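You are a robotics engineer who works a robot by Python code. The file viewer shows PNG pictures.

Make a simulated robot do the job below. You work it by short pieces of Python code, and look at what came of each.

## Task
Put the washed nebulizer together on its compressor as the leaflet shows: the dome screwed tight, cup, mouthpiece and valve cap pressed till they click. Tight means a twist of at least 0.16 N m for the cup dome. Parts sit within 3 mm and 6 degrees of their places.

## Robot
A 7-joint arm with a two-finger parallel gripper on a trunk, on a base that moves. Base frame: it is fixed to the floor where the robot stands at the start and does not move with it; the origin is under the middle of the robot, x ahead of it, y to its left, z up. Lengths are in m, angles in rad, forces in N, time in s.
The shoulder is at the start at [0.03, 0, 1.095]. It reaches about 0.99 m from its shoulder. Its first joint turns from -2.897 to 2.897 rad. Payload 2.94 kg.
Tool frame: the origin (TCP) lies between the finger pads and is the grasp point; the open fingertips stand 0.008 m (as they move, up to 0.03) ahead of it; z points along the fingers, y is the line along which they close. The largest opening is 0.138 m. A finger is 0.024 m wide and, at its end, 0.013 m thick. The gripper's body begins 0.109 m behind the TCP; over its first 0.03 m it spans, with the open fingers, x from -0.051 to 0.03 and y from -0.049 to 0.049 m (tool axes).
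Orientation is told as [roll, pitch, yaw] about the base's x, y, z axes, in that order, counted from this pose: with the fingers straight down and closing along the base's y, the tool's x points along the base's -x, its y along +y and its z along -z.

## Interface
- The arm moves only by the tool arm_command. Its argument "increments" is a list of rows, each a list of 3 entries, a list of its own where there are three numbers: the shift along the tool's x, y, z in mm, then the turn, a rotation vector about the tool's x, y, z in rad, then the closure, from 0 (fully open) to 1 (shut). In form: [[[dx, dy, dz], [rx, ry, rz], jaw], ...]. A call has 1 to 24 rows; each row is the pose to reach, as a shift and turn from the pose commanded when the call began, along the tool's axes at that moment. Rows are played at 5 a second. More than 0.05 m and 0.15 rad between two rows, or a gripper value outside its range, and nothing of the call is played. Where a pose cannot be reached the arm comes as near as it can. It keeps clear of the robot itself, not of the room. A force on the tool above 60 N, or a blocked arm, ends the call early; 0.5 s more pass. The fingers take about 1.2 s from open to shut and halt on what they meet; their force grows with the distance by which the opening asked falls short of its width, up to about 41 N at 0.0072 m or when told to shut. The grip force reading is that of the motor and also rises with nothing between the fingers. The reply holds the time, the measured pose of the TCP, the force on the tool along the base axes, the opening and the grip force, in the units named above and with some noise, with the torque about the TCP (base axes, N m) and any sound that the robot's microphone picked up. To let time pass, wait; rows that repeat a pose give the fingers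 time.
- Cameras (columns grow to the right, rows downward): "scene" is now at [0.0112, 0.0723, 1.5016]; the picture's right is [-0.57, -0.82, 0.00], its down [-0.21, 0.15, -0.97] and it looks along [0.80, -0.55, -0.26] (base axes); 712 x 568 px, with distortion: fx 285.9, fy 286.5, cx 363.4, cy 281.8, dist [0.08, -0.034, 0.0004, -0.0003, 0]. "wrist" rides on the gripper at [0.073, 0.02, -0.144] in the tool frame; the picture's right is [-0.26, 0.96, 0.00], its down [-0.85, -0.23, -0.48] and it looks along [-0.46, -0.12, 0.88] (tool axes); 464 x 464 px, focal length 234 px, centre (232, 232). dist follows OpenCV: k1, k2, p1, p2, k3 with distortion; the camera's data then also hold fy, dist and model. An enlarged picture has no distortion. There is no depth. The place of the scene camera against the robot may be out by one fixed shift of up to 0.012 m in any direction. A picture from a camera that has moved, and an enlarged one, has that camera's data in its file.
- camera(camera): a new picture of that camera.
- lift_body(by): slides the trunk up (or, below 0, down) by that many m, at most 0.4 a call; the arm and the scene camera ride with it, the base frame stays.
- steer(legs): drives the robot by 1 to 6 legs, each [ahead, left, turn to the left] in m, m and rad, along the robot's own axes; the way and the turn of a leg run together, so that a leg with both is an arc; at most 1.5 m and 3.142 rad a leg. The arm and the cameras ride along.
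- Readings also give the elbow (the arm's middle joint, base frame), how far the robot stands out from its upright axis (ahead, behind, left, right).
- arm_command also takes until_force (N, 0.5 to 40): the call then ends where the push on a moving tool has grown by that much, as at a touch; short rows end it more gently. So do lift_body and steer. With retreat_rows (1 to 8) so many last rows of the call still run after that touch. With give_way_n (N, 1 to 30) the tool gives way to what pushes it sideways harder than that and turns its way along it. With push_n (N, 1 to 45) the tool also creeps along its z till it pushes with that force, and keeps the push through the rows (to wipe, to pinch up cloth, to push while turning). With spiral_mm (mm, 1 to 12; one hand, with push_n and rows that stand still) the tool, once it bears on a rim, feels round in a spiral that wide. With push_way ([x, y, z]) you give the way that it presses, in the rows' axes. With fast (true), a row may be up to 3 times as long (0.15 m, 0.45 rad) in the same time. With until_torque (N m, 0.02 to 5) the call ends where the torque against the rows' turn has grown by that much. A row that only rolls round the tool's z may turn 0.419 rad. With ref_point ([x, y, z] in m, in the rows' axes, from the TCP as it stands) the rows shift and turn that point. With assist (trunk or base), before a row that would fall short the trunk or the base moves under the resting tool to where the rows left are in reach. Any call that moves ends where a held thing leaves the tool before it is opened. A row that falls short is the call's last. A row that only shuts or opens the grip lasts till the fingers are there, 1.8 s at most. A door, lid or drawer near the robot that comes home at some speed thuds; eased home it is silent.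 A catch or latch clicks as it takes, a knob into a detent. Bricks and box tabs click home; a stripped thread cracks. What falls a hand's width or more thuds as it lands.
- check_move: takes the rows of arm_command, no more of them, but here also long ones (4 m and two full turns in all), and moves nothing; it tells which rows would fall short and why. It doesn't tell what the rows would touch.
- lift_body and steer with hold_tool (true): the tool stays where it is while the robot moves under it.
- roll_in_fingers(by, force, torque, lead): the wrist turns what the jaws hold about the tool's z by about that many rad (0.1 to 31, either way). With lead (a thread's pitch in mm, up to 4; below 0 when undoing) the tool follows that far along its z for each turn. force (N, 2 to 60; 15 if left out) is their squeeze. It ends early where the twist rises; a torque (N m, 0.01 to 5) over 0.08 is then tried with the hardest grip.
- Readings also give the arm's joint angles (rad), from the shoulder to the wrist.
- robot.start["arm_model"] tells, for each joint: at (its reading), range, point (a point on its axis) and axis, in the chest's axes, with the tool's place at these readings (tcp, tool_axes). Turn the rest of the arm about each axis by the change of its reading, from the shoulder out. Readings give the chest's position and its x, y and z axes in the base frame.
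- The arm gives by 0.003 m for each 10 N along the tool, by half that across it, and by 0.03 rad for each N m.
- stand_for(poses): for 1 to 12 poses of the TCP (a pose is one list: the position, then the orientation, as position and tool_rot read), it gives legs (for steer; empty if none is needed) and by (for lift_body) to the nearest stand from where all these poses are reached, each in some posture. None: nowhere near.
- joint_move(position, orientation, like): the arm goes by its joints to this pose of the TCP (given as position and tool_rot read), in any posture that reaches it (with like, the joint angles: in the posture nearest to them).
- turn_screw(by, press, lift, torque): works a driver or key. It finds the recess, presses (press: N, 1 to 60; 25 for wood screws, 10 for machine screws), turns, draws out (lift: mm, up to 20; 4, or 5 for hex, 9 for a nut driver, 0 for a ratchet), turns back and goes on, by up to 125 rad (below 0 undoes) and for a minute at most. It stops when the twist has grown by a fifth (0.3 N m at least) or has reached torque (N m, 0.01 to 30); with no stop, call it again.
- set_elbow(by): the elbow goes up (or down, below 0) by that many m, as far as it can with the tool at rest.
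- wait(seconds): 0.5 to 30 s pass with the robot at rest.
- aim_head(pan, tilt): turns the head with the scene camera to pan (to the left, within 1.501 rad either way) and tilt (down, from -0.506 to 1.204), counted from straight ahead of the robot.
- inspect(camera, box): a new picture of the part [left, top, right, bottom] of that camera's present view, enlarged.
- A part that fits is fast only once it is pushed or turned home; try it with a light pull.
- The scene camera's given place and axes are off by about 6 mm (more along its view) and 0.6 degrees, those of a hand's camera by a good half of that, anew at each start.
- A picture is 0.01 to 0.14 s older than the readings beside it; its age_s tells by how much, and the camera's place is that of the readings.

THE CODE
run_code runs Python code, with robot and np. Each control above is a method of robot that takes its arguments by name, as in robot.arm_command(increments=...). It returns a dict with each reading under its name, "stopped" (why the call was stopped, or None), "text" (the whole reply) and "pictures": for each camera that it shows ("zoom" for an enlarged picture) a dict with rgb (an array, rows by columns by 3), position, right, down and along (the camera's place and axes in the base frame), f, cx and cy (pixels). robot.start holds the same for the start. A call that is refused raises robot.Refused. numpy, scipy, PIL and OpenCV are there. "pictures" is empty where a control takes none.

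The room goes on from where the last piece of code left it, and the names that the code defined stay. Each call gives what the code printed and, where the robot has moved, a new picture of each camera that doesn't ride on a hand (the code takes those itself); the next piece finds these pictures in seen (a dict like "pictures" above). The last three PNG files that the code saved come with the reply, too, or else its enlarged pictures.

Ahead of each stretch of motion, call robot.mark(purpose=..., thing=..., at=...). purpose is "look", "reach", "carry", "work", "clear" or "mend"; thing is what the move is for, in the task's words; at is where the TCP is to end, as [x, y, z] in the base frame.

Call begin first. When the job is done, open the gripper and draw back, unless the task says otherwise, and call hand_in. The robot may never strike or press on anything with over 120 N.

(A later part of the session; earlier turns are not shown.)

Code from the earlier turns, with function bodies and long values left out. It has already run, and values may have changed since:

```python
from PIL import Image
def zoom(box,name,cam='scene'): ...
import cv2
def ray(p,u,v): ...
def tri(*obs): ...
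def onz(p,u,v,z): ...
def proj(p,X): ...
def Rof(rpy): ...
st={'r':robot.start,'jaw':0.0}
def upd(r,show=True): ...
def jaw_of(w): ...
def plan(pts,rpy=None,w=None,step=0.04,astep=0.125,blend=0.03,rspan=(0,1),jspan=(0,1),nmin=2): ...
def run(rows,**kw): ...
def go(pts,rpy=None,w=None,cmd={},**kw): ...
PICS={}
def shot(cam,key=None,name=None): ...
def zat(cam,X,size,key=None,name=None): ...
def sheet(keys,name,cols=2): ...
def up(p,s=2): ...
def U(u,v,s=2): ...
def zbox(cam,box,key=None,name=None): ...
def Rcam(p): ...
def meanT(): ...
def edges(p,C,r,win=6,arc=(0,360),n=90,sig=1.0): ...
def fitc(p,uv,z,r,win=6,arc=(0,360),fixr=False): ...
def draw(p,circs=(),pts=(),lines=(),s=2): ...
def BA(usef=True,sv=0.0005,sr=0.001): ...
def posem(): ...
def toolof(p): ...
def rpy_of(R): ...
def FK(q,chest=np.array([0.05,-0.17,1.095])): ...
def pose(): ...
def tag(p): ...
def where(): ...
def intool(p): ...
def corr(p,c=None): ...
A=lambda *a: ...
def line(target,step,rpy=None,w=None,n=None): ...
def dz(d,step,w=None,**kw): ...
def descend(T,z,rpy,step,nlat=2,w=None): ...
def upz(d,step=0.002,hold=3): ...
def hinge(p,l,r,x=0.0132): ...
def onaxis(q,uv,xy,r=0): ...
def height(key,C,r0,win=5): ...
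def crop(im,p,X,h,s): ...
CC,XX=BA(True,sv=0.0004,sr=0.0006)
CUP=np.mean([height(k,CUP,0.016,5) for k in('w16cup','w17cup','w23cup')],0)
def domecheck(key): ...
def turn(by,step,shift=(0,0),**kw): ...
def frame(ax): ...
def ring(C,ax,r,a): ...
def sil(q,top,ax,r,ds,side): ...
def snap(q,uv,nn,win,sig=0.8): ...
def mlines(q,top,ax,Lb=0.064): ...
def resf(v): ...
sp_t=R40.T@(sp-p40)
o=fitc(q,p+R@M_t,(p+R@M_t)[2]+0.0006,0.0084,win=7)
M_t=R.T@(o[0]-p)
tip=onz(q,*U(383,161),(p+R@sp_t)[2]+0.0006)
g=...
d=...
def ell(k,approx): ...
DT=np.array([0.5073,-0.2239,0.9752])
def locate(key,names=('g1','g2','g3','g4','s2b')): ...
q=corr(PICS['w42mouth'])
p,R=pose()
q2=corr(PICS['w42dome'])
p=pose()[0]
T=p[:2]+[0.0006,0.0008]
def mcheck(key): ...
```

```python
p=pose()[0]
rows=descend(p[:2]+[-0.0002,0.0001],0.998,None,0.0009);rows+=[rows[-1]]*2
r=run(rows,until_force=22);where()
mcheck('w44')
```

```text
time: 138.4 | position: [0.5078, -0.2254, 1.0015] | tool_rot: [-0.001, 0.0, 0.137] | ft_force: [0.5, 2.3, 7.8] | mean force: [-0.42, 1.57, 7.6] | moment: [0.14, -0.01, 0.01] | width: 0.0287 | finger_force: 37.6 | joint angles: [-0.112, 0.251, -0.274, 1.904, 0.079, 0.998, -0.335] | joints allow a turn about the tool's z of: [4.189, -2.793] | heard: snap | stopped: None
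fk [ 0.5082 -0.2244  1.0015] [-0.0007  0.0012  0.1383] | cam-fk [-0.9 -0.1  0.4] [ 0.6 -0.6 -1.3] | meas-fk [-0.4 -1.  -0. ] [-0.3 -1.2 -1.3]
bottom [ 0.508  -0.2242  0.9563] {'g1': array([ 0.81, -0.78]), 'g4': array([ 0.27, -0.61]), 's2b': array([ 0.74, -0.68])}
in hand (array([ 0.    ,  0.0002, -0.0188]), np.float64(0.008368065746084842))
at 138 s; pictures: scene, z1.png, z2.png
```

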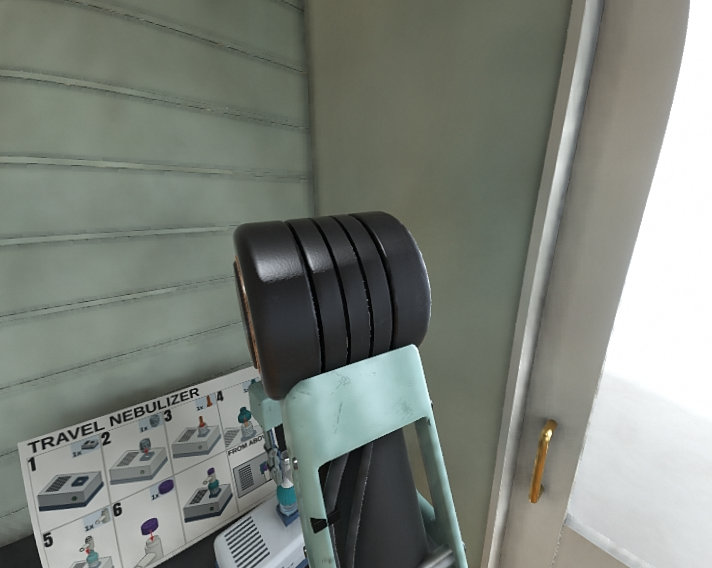

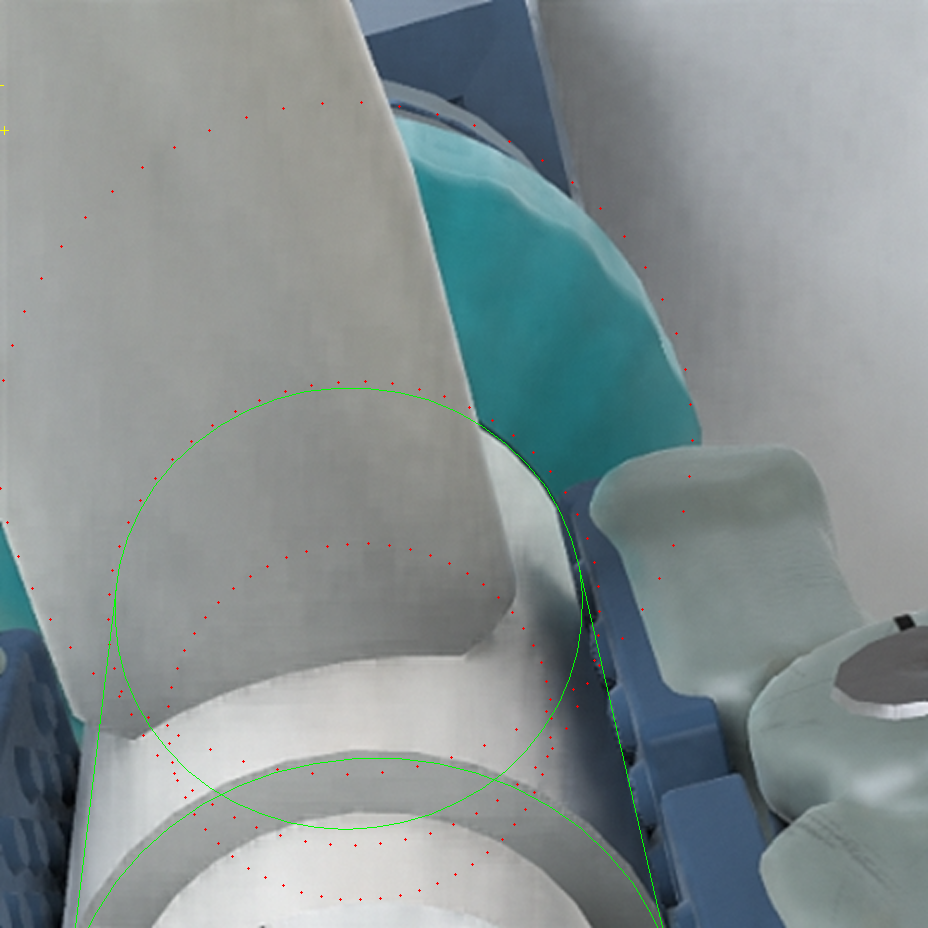

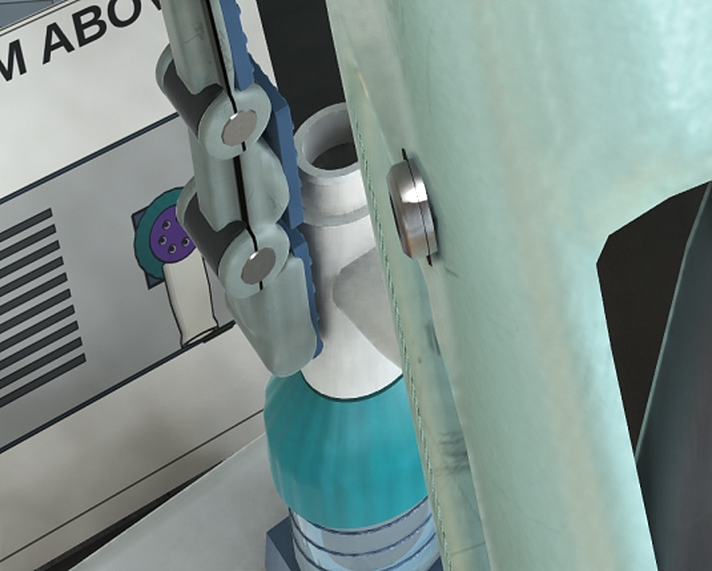

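```python
r=upz(0.0033,step=0.0012)
f=r['mean force'][2]
if f>-1.0 and 'heard' not in r:
    r=upz((f+2.0)/3.0/1000)
```

```text
time: 139.5 | position: [0.508, -0.2255, 1.0016] | tool_rot: [0.001, 0.002, 0.137] | ft_force: [-0.7, 3.6, 1.3] | mean force: [-0.03, 2.53, 0.73] | moment: [0.14, -0.07, -0.01] | width: 0.0287 | finger_force: 38.1 | joint angles: [-0.11, 0.251, -0.274, 1.902, 0.08, 1.002, -0.335] | joints allow a turn about the tool's z of: [4.189, -2.793] | stopped: None
   fk z 1.0022
time: 140.2 | position: [0.508, -0.2255, 1.0016] | tool_rot: [0.001, 0.002, 0.137] | ft_force: [0.1, 2.6, -1.8] | mean force: [0.0, 3.15, -1.44] | moment: [0.14, -0.07, 0.02] | width: 0.0287 | finger_force: 37.9 | joint angles: [-0.11, 0.251, -0.274, 1.902, 0.08, 1.002, -0.335] | joints allow a turn about the tool's z of: [4.189, -2.793] | stopped: None
   fk z 1.0022
at 140 s; pictures: scene
```

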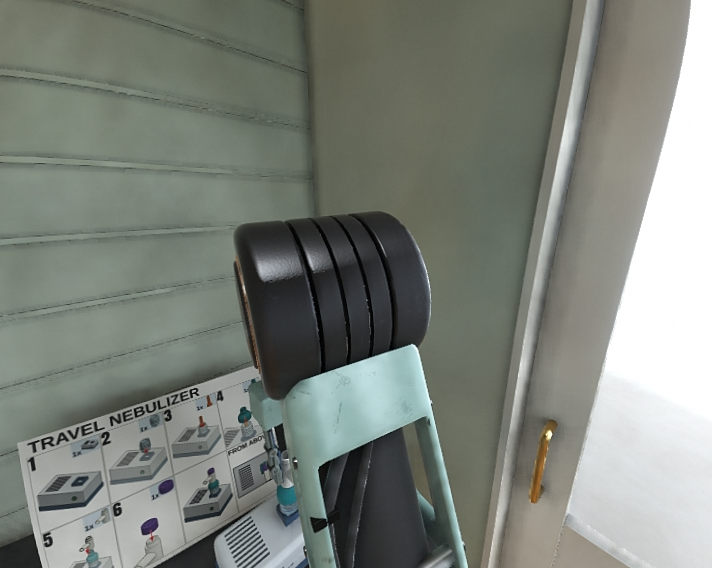

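```python
q=corr(PICS['w1cap']);holes=[(316,117),(348,143),(328,193),(278,218),(247,193),(265,143)]
Hh=np.array([onz(q,*h,0.819) for h in holes]);CAP=Hh.mean(0);print(CAP,np.degrees(np.arctan2(*(Hh-CAP).T[[1,0]]))%60,np.linalg.norm(Hh-CAP,axis=1))
p,R=pose();MT=p+R@M_t;print('mouth top',MT)
d=(R.T@np.array([0,0.0004,-0.0028])*1000);j=st['jaw'];Z=[0,0,0]
robot.mark(purpose='clear',thing='mouthpiece',at=[p[0],p[1],1.07])
r=run([[(d/2).round(3).tolist(),Z,j],[d.round(3).tolist(),Z,j],[d.round(3).tolist(),Z,j]]+[[d.round(3).tolist(),Z,jaw_of(w)] for w in(0.031,0.04,0.054)])
assert 'heard' not in r
zbox('wrist',[130,100,330,300],'w45mouth','z2.png');zat('wrist',MT-[0,0,0.008],0.045,'w45top')
ha=np.degrees(np.angle(np.exp(6j*np.arctan2(*(Hh-CAP).T[[1,0]])).mean())/6)   # a hole direction
ycap=np.radians((ha-90-20+30)%60+20-30);print(ha,np.degrees(ycap))
p=pose()[0]
rows=plan([[p[0],p[1],1.085],[CAP[0],CAP[1]-0.05,1.05],[CAP[0],CAP[1],0.95],[CAP[0],CAP[1],0.875]],[0,0,ycap],None,blend=0.04,step=0.038,rspan=(0.25,0.8))
print(len(rows),robot.check_move(increments=rows)['text'])
robot.mark(purpose='reach',thing='valve cap',at=[CAP[0],CAP[1],0.875])
run(rows);where()
zat('wrist',CAP,0.06,'w46cap');Image.fromarray(up(PICS['w46cap'])).save('z1.png')
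```

```text
[0.4739 0.1272 0.819 ] [53.739  53.2755 53.1308 53.4399 53.717  53.4215] [0.0081 0.008  0.008  0.0081 0.0079 0.008 ]
mouth top [ 0.5078 -0.2247  1.0209]
time: 141.7 | position: [0.507, -0.2246, 0.9994] | tool_rot: [0.0, 0.006, 0.137] | ft_force: [0.3, -0.2, -0.3] | mean force: [-0.13, 0.11, 1.19] | moment: [0.02, 0.05, -0.01] | width: 0.0542 | finger_force: 0.0 | joint angles: [-0.11, 0.253, -0.272, 1.906, 0.08, 0.998, -0.335] | joints allow a turn about the tool's z of: [4.189, -2.793] | stopped: None
-6.546044443675664 23.45395555632433
20 every row is in reach
time: 146.2 | position: [0.4736, 0.1251, 0.8728] | tool_rot: [-0.001, -0.001, 0.411] | ft_force: [0.3, -1.7, -0.6] | moment: [0.03, 0.01, 0.01] | width: 0.0542 | finger_force: 0.2 | joint angles: [-0.599, 0.585, 0.058, 1.799, -0.047, 0.757, 0.272] | joints allow a turn about the tool's z of: [3.665, -4.014] | stopped: None
fk [0.4744 0.1261 0.8732] [ 0.0001 -0.0019  0.4096] | cam-fk [-1.1  0.1  1.1] [-0.4  1.  -2. ] | meas-fk [-0.8 -1.  -0.4] [-1.1  0.9  1.4]
at 146 s; pictures: scene, z2.png, z1.png
```

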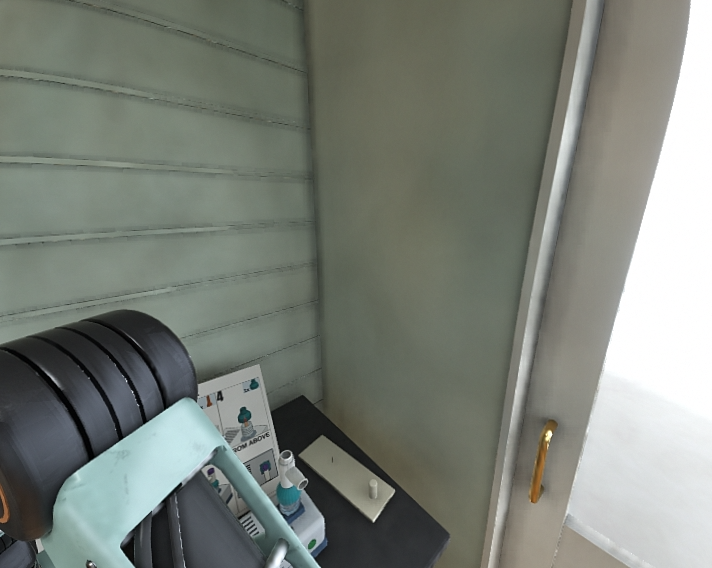

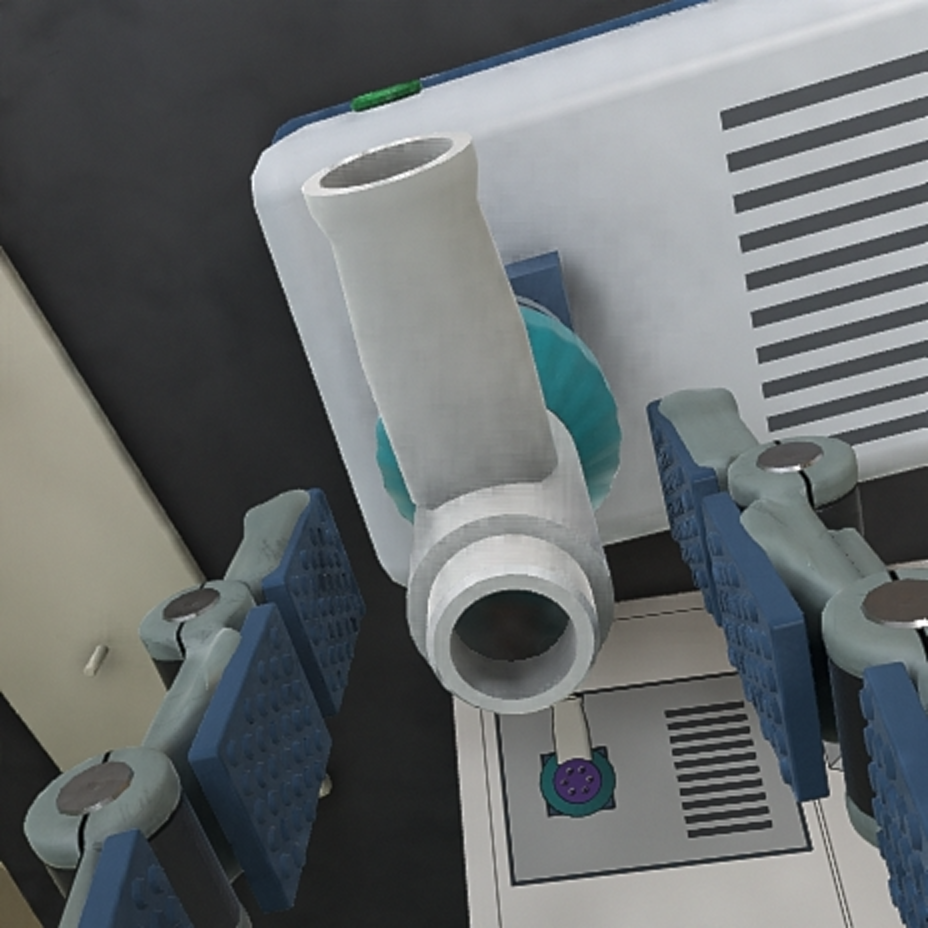

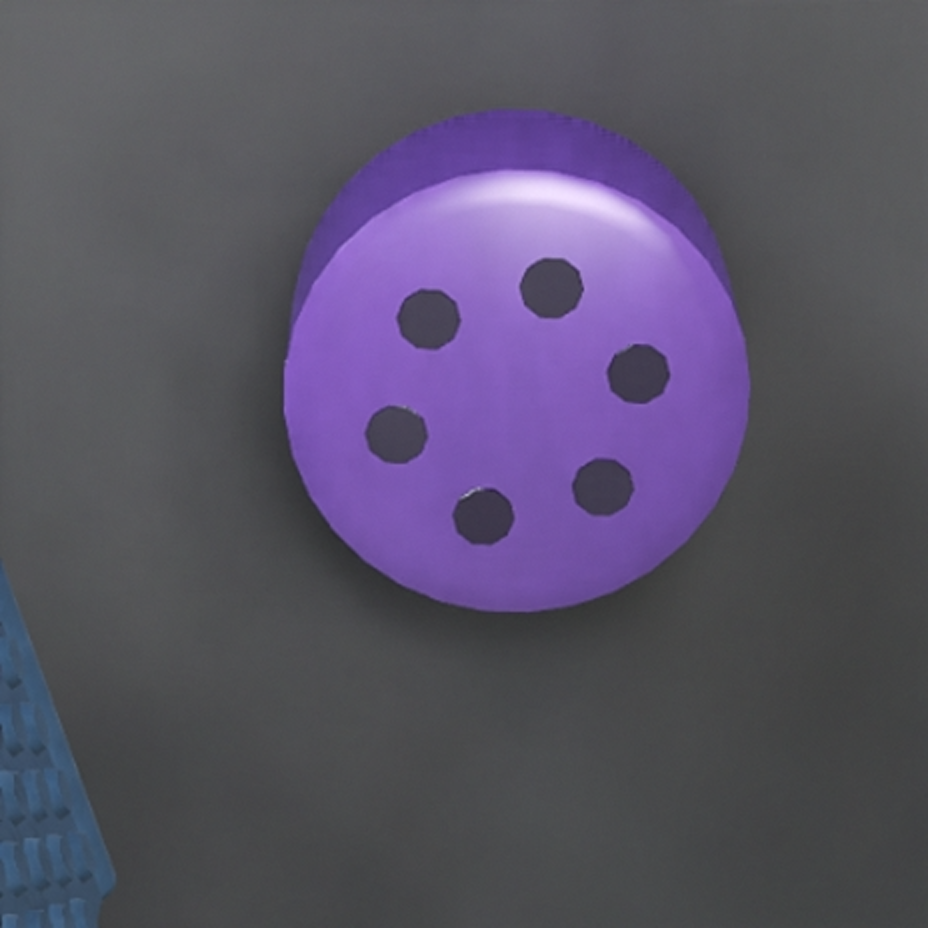

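```python
q=corr(PICS['w46cap']);q1=corr(PICS['w1cap'])
h2=[(552,288),(639,374),(603,487),(483,516),(396,434),(429,319)]
Hs=[tri((q,*U(*a)),(q1,*b)) for a,b in zip(h2,holes)];Hh=np.array([h[0] for h in Hs]);CAP=Hh.mean(0);print(CAP,Hs[0][1])
H2=np.array([onz(q,*U(*a),CAP[2]) for a in h2]);print(H2.mean(0),np.linalg.norm(H2-H2.mean(0),axis=1).mean(),np.degrees(np.arctan2(*(H2-H2.mean(0)).T[[1,0]]))%60)
CAP=H2.mean(0)
o=fitc(q,CAP,CAP[2]-0.002,0.0152,win=6);print(o)
print('bottom',onaxis(q,U(514,108),CAP[:2],o[1]),'edge',onaxis(q,U(516,169),CAP[:2],o[1]))
zb=onaxis(q,U(514,108),CAP[:2],o[1])[2]
c1_=np.array([onz(q1,*h,CAP[2]) for h in holes]).mean(0)
sheet([draw(q,[(np.r_[CAP[:2],z],o[1]) for z in(zb,CAP[2]-0.002)]),draw(q1,[(np.r_[c1_[:2],z],o[1]) for z in(zb,CAP[2]-0.002)])],'z1.png')
shot('scene');zat('scene',CUP+[0,0,0.02],0.2,'s46','z2.png')
```

```text
[0.4741 0.1268 0.8198] [0.00047270487370553013, 0.00047270487370566083]
[0.4746 0.1269 0.8198] 0.007991002793787278 [53.0512 53.0083 53.2732 52.9459 53.0389 53.1765]
(array([0.4749, 0.1269, 0.8178]), np.float64(0.015019979420172119), array([257.7883, 198.8965]), 0.01518994405480447)
bottom [0.4597 0.1247 0.8049] edge [0.4597 0.1245 0.8189]
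at 146 s; pictures: z1.png, z2.png
```

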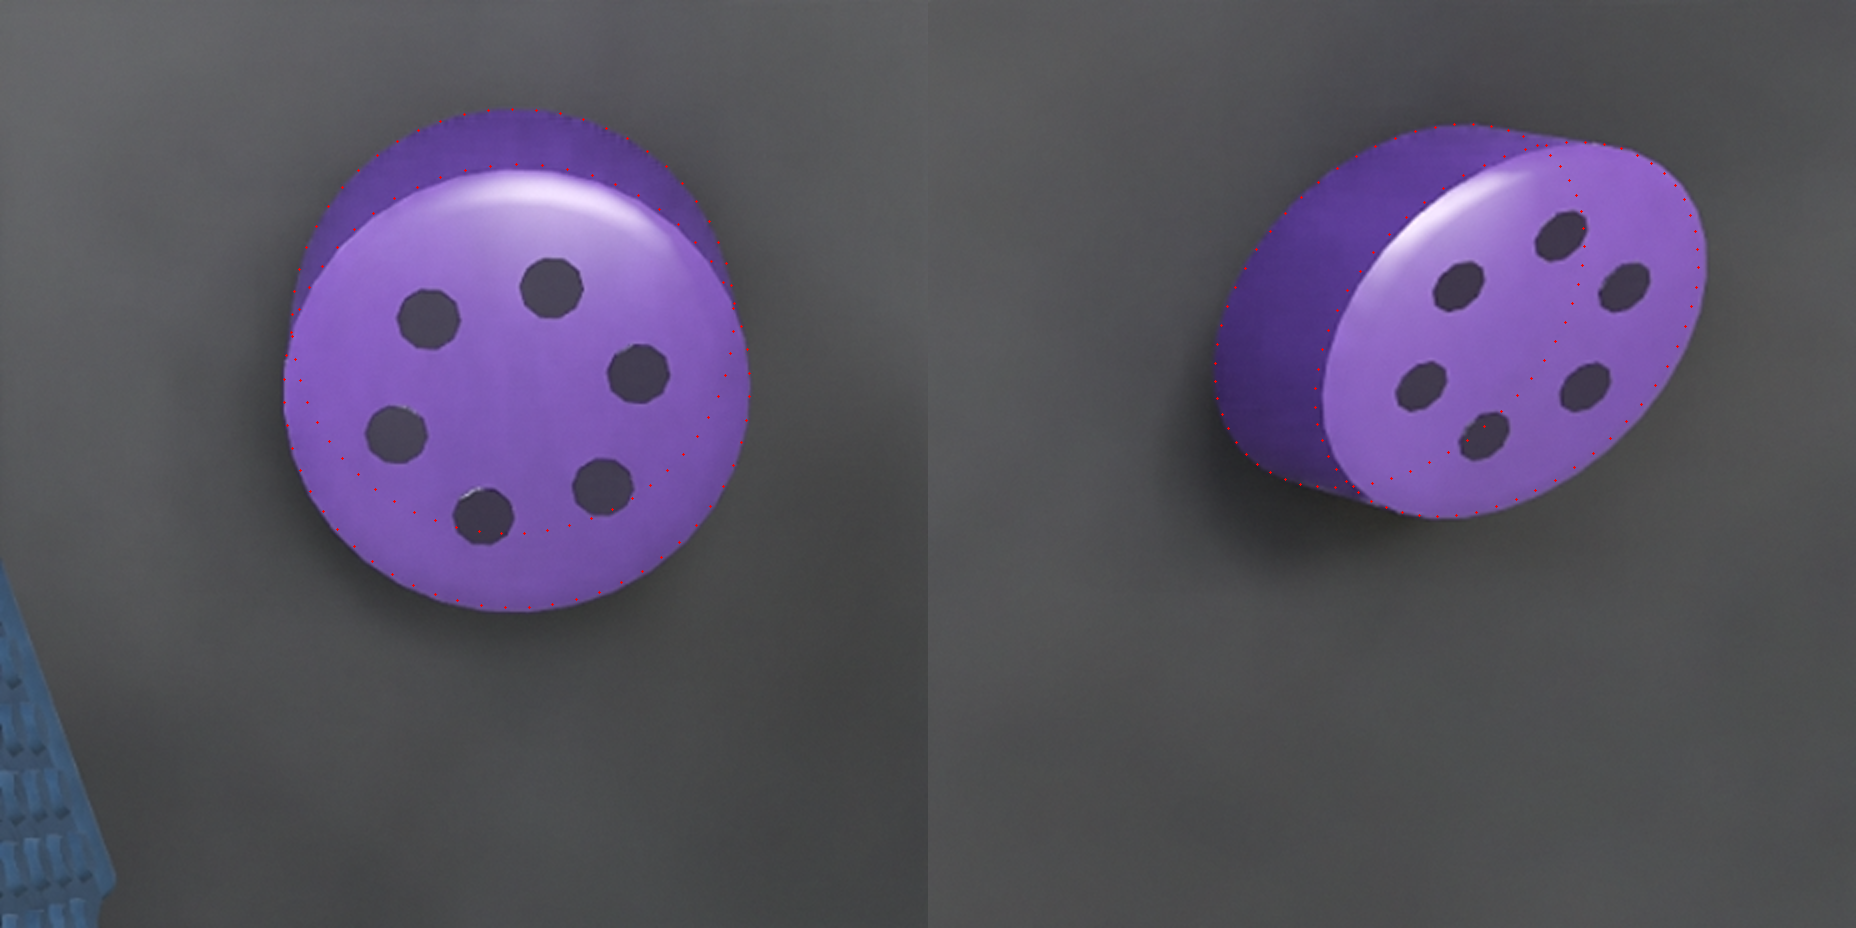

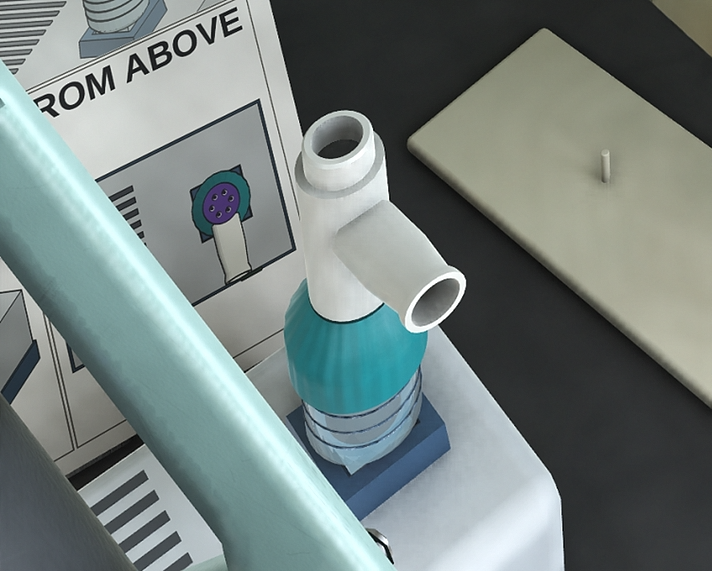

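```python
robot.mark(purpose='reach',thing='valve cap',at=[CAP[0],CAP[1],0.833])
r=go([[CAP[0],CAP[1],0.833]],None,0.046,step=0.012);p=where()
assert abs(r['ft_force'][2])<3
zat('wrist',CAP,0.07,'w47cap');q=corr(PICS['w47cap']);o=fitc(q,CAP,0.819,0.015,win=6);print(o)
off=(o[0]-p)[:2];assert np.linalg.norm(off)<0.004
r=go([[*(p[:2]+0.6*off),p[2]]],None,0.023,nmin=4);p=where()
zat('wrist',CAP,0.07,'w48cap');q=corr(PICS['w48cap']);o=fitc(q,CAP,0.819,0.015,win=6);print(o)
p,R=pose();C_t=R.T@(o[0]-p);print(C_t)
Image.fromarray(draw(q,[(o[0],0.015),(o[0]-[0,0,0.014],0.015)])).save('z1.png')
```

```text
time: 147.7 | position: [0.4754, 0.1252, 0.833] | tool_rot: [-0.001, 0.0, 0.411] | ft_force: [0.6, 1.2, 0.4] | moment: [0.01, -0.02, -0.01] | width: 0.0457 | finger_force: 0.1 | joint angles: [-0.602, 0.665, 0.054, 1.801, -0.054, 0.677, 0.278] | joints allow a turn about the tool's z of: [3.491, -4.014] | stopped: None
fk [0.4757 0.1268 0.8332] [-0.0006 -0.0001  0.4087] | cam-fk [-0.4 -0.5  1.1] [-1.1 -0.5  0. ] | meas-fk [-0.3 -1.6 -0.2] [-0.4  0.1  2.3]
(array([0.4742, 0.1266, 0.819 ]), np.float64(0.014897593539747282), array([251.2071, 204.9239]), 0.01740499085607118)
time: 149.2 | position: [0.4755, 0.1269, 0.8331] | tool_rot: [-0.001, 0.0, 0.411] | ft_force: [-0.3, 0.5, -1.1] | moment: [-0.03, 0.05, 0.0] | width: 0.0301 | finger_force: 38.2 | joint angles: [-0.604, 0.663, 0.054, 1.805, -0.054, 0.675, 0.279] | joints allow a turn about the tool's z of: [3.491, -4.014] | stopped: None
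fk [0.4742 0.127  0.8332] [-0.0006 -0.0001  0.4099] | cam-fk [ 0.8  1.  -0.4] [-0.   0.8 -1. ] | meas-fk [ 1.3 -0.1 -0.1] [-0.4  0.1  1.1]
(array([0.474 , 0.1268, 0.819 ]), np.float64(0.014931887815164649), array([261.8681, 207.7792]), 0.021826770576246005)
[ 0.0003 -0.0001  0.0142]
at 149 s; pictures: scene, z1.png
```

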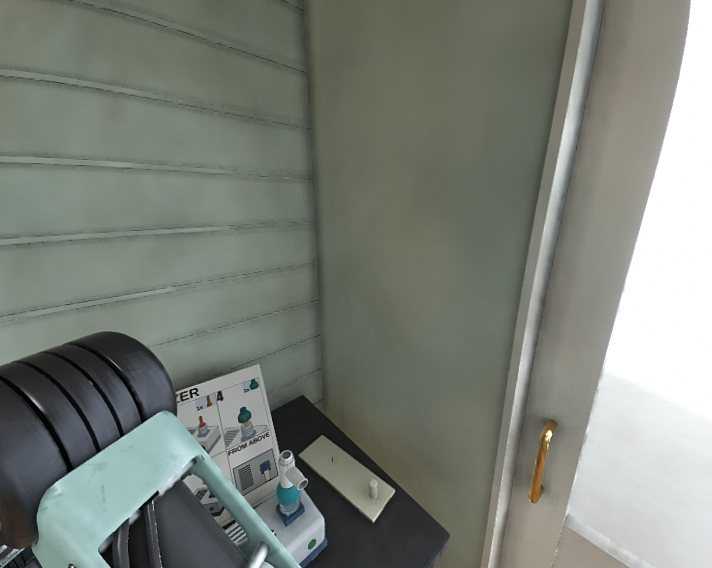

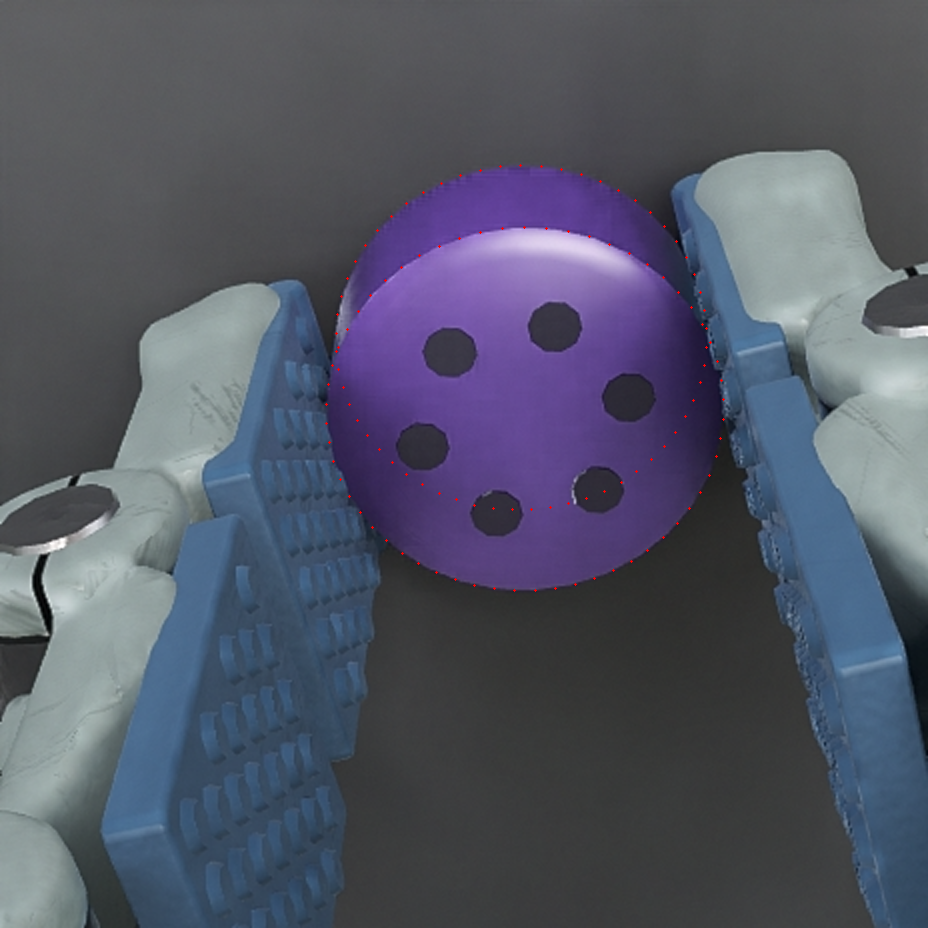

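```python
MT=np.array([0.5074,-0.2241,1.0207])
p=pose()[0]
rows=plan([[p[0],p[1],0.93],[0.50,-0.12,1.10],[MT[0],MT[1],1.10],[MT[0],MT[1],1.08]],[0,0,0.147],None,blend=0.05,step=0.038,rspan=(0.15,0.9))
print(len(rows),robot.check_move(increments=rows)['text'])
robot.mark(purpose='carry',thing='valve cap',at=[MT[0],MT[1],1.08])
run(rows);where()
def ccheck(key):
    p,R=pose();zat('wrist',(MT+p+R@C_t)/2-[0,0,0.005],0.06,key+'cap');q=corr(PICS[key+'cap'])
    c=fitc(q,p+R@C_t,(p+R@C_t)[2],0.015,win=5);print('cap top',c[0],c[1],'in hand',R.T@(c[0]-p))
    sh=fitc(q,MT,MT[2]-0.010,0.0145,win=7,arc=(115,230),fixr=True);print('shoulder',sh)
    Image.fromarray(draw(q,[(c[0],c[1]),(c[0]-[0,0,0.014],0.015),(sh[0],0.0145),(sh[0]+[0,0,0.01],0.0084)])).save('z1.png')
    zbox('wrist',[130,100,330,300],key+'mouth');print(locate(key+'mouth'))
    shot('scene');zat('scene',MT,0.12,'s'+key[1:],'z2.png')
    return c[0]+R@[0,0,0.014],sh[0]
cb,sh=ccheck('w49')
q=corr(PICS['w45top']);print(fitc(q,MT,MT[2],0.0084,win=7),fitc(q,MT,MT[2]-0.01,0.0145,win=7,arc=(100,250),fixr=True),locate('w45mouth'))
```

```text
18 every row is in reach
time: 153.3 | position: [0.5037, -0.2231, 1.0816] | tool_rot: [-0.006, -0.001, 0.149] | ft_force: [0.4, -0.5, 0.3] | moment: [0.0, 0.05, -0.01] | width: 0.0301 | finger_force: 38.3 | joint angles: [-0.068, 0.154, -0.209, 1.78, 0.026, 1.208, -0.297] | joints allow a turn about the tool's z of: [3.316, -2.793] | stopped: None
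fk [ 0.505  -0.223   1.0817] [-0.0081 -0.0007  0.1493] | cam-fk [0.1 0.7 1. ] [ 1.1 -1.3 -1. ] | meas-fk [-1.3 -0.1 -0.1] [ 2.1 -0.3 -0.3]
cap top [ 0.5048 -0.2233  1.0676] 0.01492698339539232 in hand [ 0.0003 -0.0001  0.0142]
shoulder (array([ 0.5076, -0.2241,  1.0107]), 0.0145, array([261.0219, 145.9476]), 0.016147242858792314)
{'g1': array([ 0.04, -0.77]), 'g2': array([ 0.08, -0.77]), 'g3': array([ 0.15, -0.91]), 'g4': array([-0.38, -0.5 ]), 's2b': array([ 0.08, -0.72])}
(array([ 0.5073, -0.2232,  1.0207]), np.float64(0.00836013103456634), array([286.5192, 243.0928]), 0.011996795888731884) (array([ 0.5074, -0.2232,  1.0107]), 0.0145, array([282.7746, 191.8236]), 0.023443100855434842) {'g1': array([-0.05,  0.29]), 'g4': array([ 0.27, -0.48]), 's2b': array([-0.18,  0.15])}
at 153 s; pictures: scene, z1.png, z2.png
```

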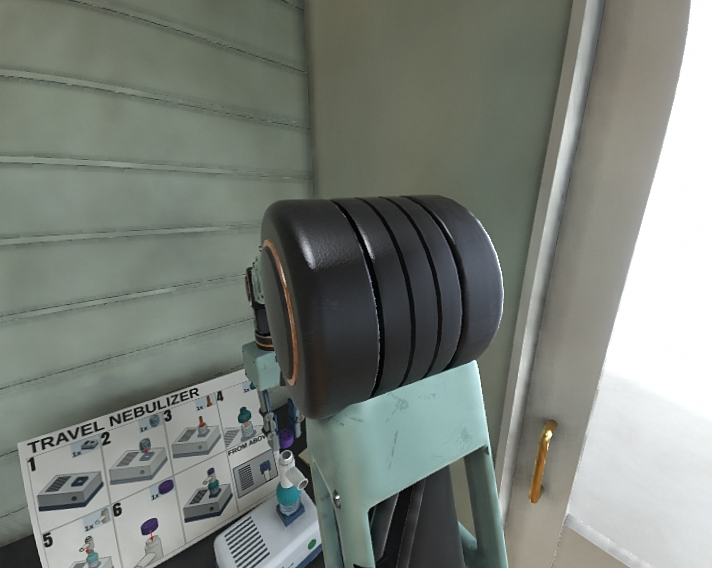

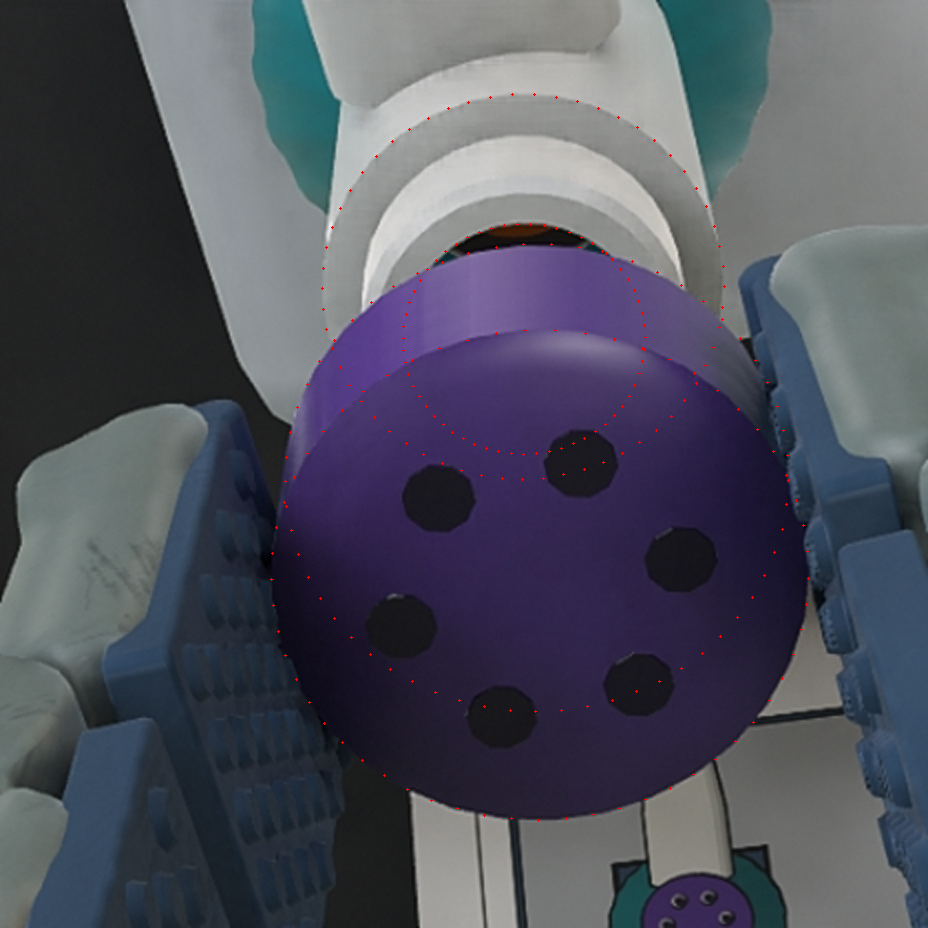

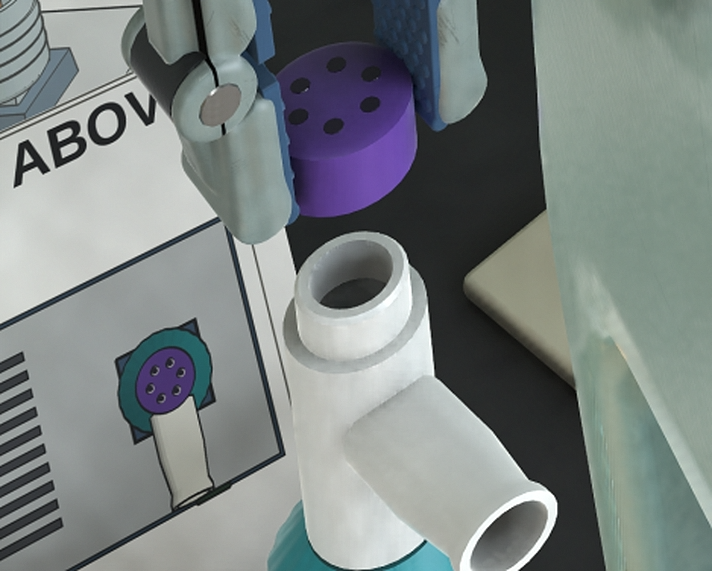

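```python
p=pose()[0];T=p[:2]+(sh-cb)[:2]*0.65
r=run(descend(T,1.053,[-0.004,0,0.148],0.006,nlat=3),until_force=3);where()
cb,sh=ccheck('w50');print((sh-cb)*1e3)
```

```text
time: 154.8 | position: [0.5089, -0.2241, 1.0531] | tool_rot: [0.001, -0.001, 0.149] | ft_force: [1.1, 0.0, 0.0] | moment: [0.01, 0.0, 0.02] | width: 0.0301 | finger_force: 38.3 | joint angles: [-0.059, 0.188, -0.208, 1.824, 0.044, 1.133, -0.312] | joints allow a turn about the tool's z of: [4.189, -2.793] | stopped: None
fk [ 0.5081 -0.2234  1.0526] [ 0.0008 -0.0012  0.148 ] | cam-fk [0.1 0.3 0.1] [-0.6 -1.3  1.2] | meas-fk [ 0.8 -0.7  0.5] [0.2 0.2 1. ]
cap top [ 0.5078 -0.2235  1.0384] 0.01491492841948003 in hand [ 0.0003 -0.0001  0.0142]
shoulder (array([ 0.5074, -0.2238,  1.0107]), 0.0145, array([259.6167, 164.3382]), 0.014714528408129625)
{'g1': array([-0.07, -0.51]), 'g2': array([ 0.01, -0.6 ]), 'g3': array([-0.1 , -0.82]), 'g4': array([-0.55, -0.25]), 's2b': array([-0.15, -0.39])}
[ -0.4308  -0.3285 -13.7441]
at 155 s; pictures: scene, z1.png, z2.png
```

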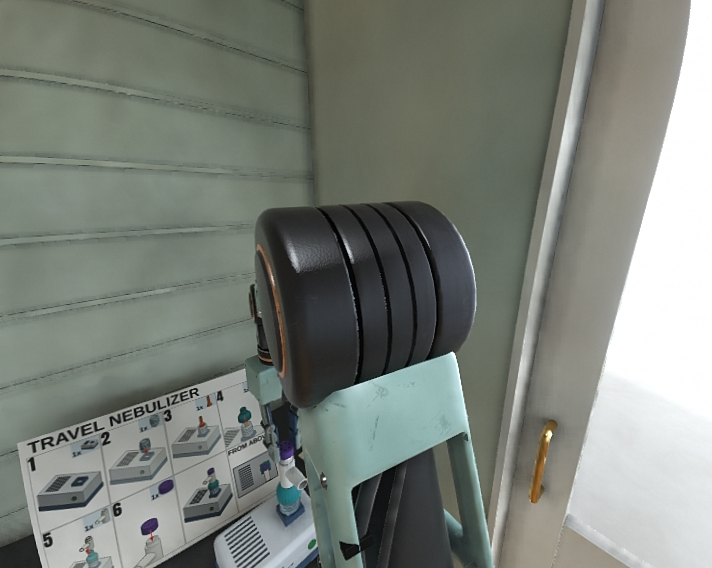

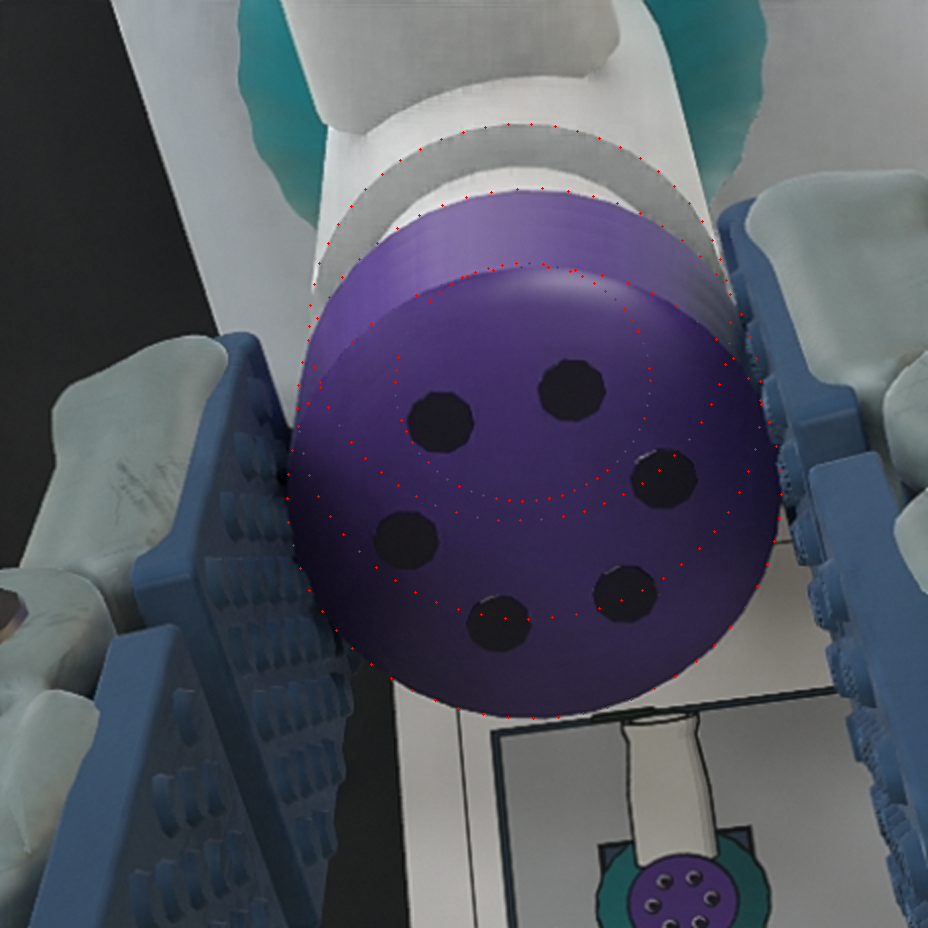

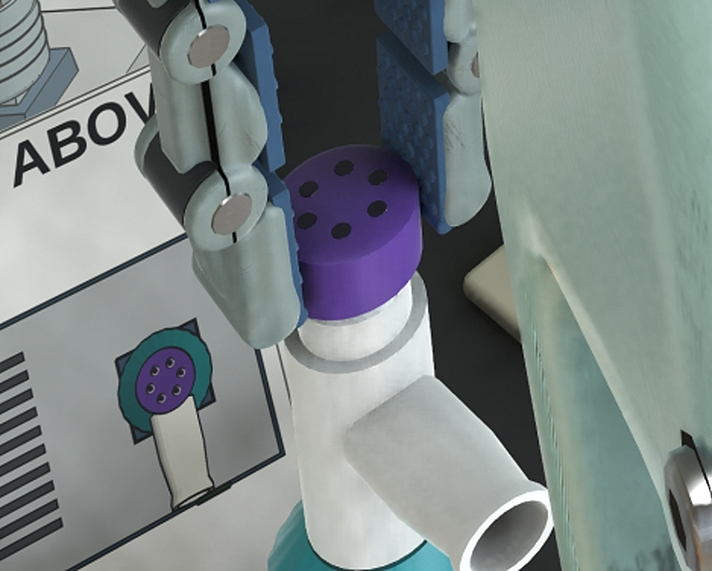

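```python
p=pose()[0];T=p[:2]+(sh-cb)[:2]*0.5
robot.mark(purpose='work',thing='valve cap',at=[*T,1.039])
rows=descend(T,1.0335,None,0.0012);rows+=[rows[-1]]*2
r=run(rows,until_force=18);where()
cb,sh2=ccheck('w51');print(cb)
```

```text
time: 158.6 | position: [0.5075, -0.225, 1.0378] | tool_rot: [0.001, -0.001, 0.149] | ft_force: [-1.6, 0.5, 8.5] | mean force: [-1.09, 0.4, 8.63] | moment: [0.01, 0.1, 0.03] | width: 0.0301 | finger_force: 38.4 | joint angles: [-0.054, 0.204, -0.208, 1.85, 0.049, 1.091, -0.319] | joints allow a turn about the tool's z of: [3.491, -2.793] | heard: snap | stopped: None
fk [ 0.5083 -0.2251  1.0373] [ 0.0011 -0.0017  0.1467] | cam-fk [0.3 1.  1.1] [-0.2 -0.9 -0. ] | meas-fk [-0.8  0.1  0.5] [-0.1  0.7  2.3]
cap top [ 0.508  -0.2252  1.0231] 0.014914802294534247 in hand [ 0.0003 -0.0001  0.0142]
shoulder (array([ 0.507 , -0.2251,  1.0107]), 0.0145, array([263.5779, 186.3785]), 0.035769120270300395)
{'g1': array([ 0.51, -1.12]), 'g2': array([ 0.57, -1.37]), 'g4': array([ 0.06, -1.11]), 's2b': array([ 0.28, -1.27])}
[ 0.508  -0.2252  1.0091]
at 159 s; pictures: scene, z1.png, z2.png
```

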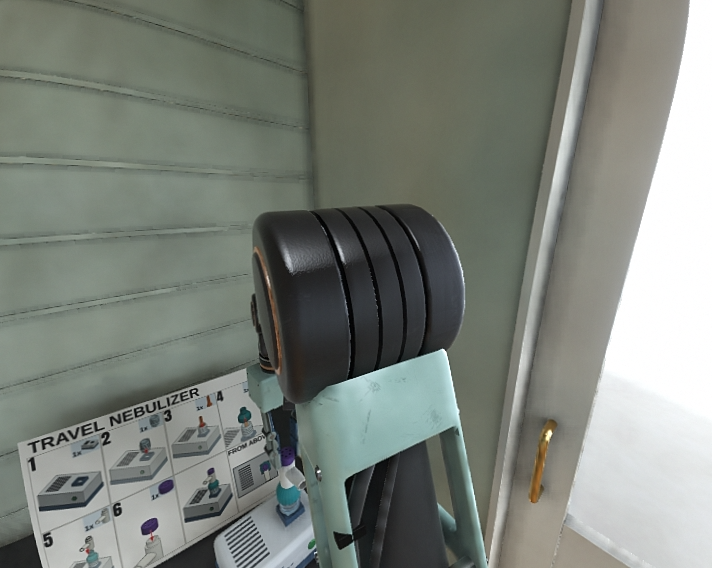

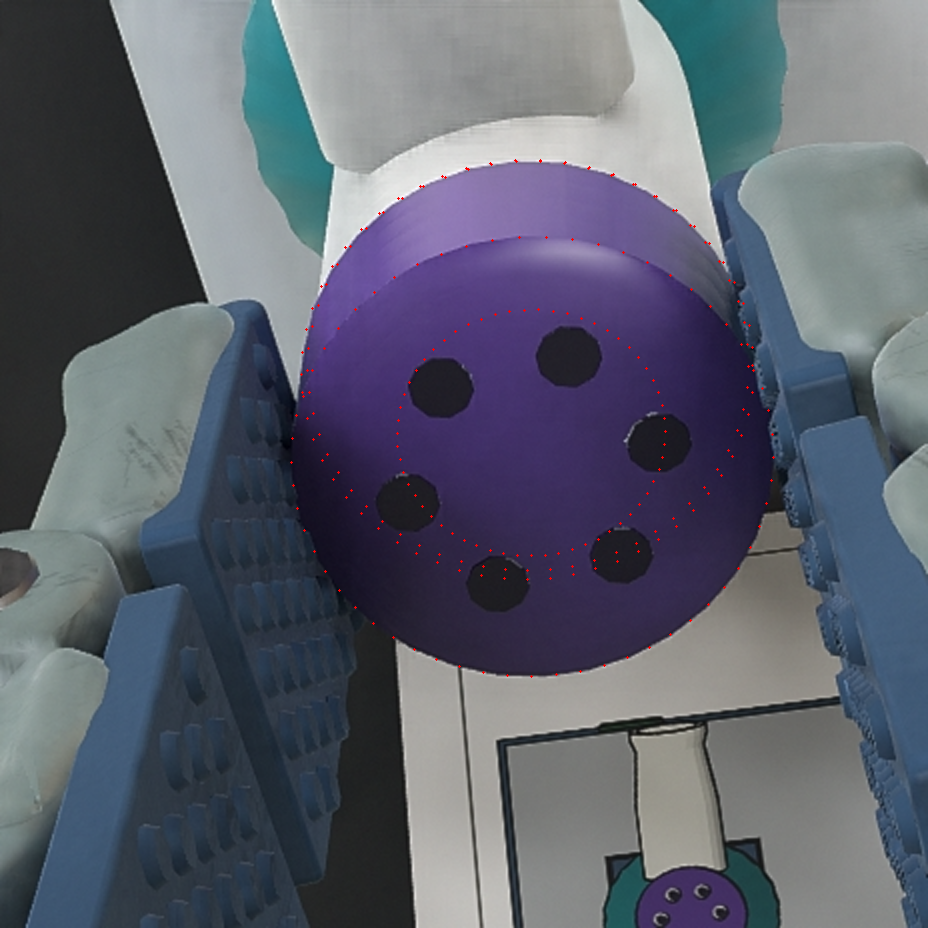

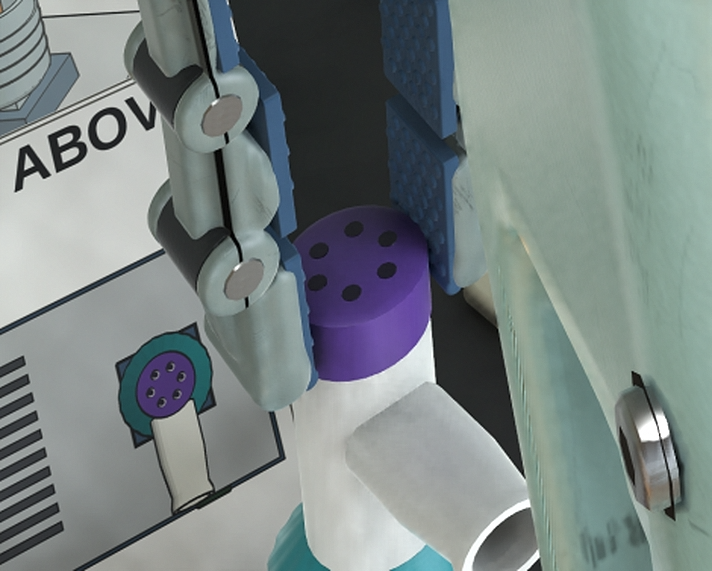

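```python
r=upz(0.0036,step=0.0012)
f=r['mean force'][2]
if f>-0.7 and 'heard' not in r:
    r=upz((f+1.4)/2.7/1000)
```

```text
time: 159.9 | position: [0.5076, -0.2248, 1.0378] | tool_rot: [0.001, 0.004, 0.15] | ft_force: [-2.6, -0.9, 2.7] | mean force: [-2.29, 0.27, 1.84] | moment: [0.02, 0.09, -0.02] | width: 0.0301 | finger_force: 38.8 | joint angles: [-0.056, 0.208, -0.208, 1.845, 0.049, 1.098, -0.318] | joints allow a turn about the tool's z of: [3.491, -2.793] | stopped: None
   fk z 1.0372
time: 160.6 | position: [0.5075, -0.2245, 1.0378] | tool_rot: [-0.001, 0.004, 0.15] | ft_force: [-1.5, -1.8, 0.5] | mean force: [-1.86, -1.24, -0.25] | moment: [-0.07, 0.12, -0.02] | width: 0.0301 | finger_force: 38.5 | joint angles: [-0.058, 0.206, -0.206, 1.847, 0.045, 1.096, -0.314] | joints allow a turn about the tool's z of: [3.491, -2.793] | stopped: None
   fk z 1.0374
at 161 s; pictures: scene
```

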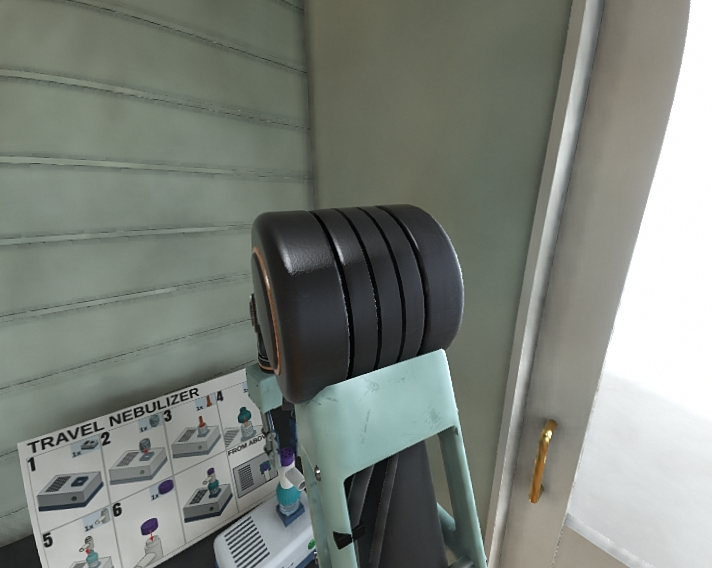

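```python
r=upz(0.0006)
```

```text
time: 161.3 | position: [0.5079, -0.2243, 1.037] | tool_rot: [-0.002, 0.004, 0.148] | ft_force: [-1.2, -1.8, -3.4] | mean force: [-1.82, -2.0, -2.45] | moment: [-0.09, 0.1, 0.01] | width: 0.0301 | finger_force: 39.0 | joint angles: [-0.058, 0.204, -0.206, 1.848, 0.044, 1.096, -0.312] | joints allow a turn about the tool's z of: [3.491, -2.793] | stopped: None
   fk z 1.0379
at 161 s; pictures: scene
```

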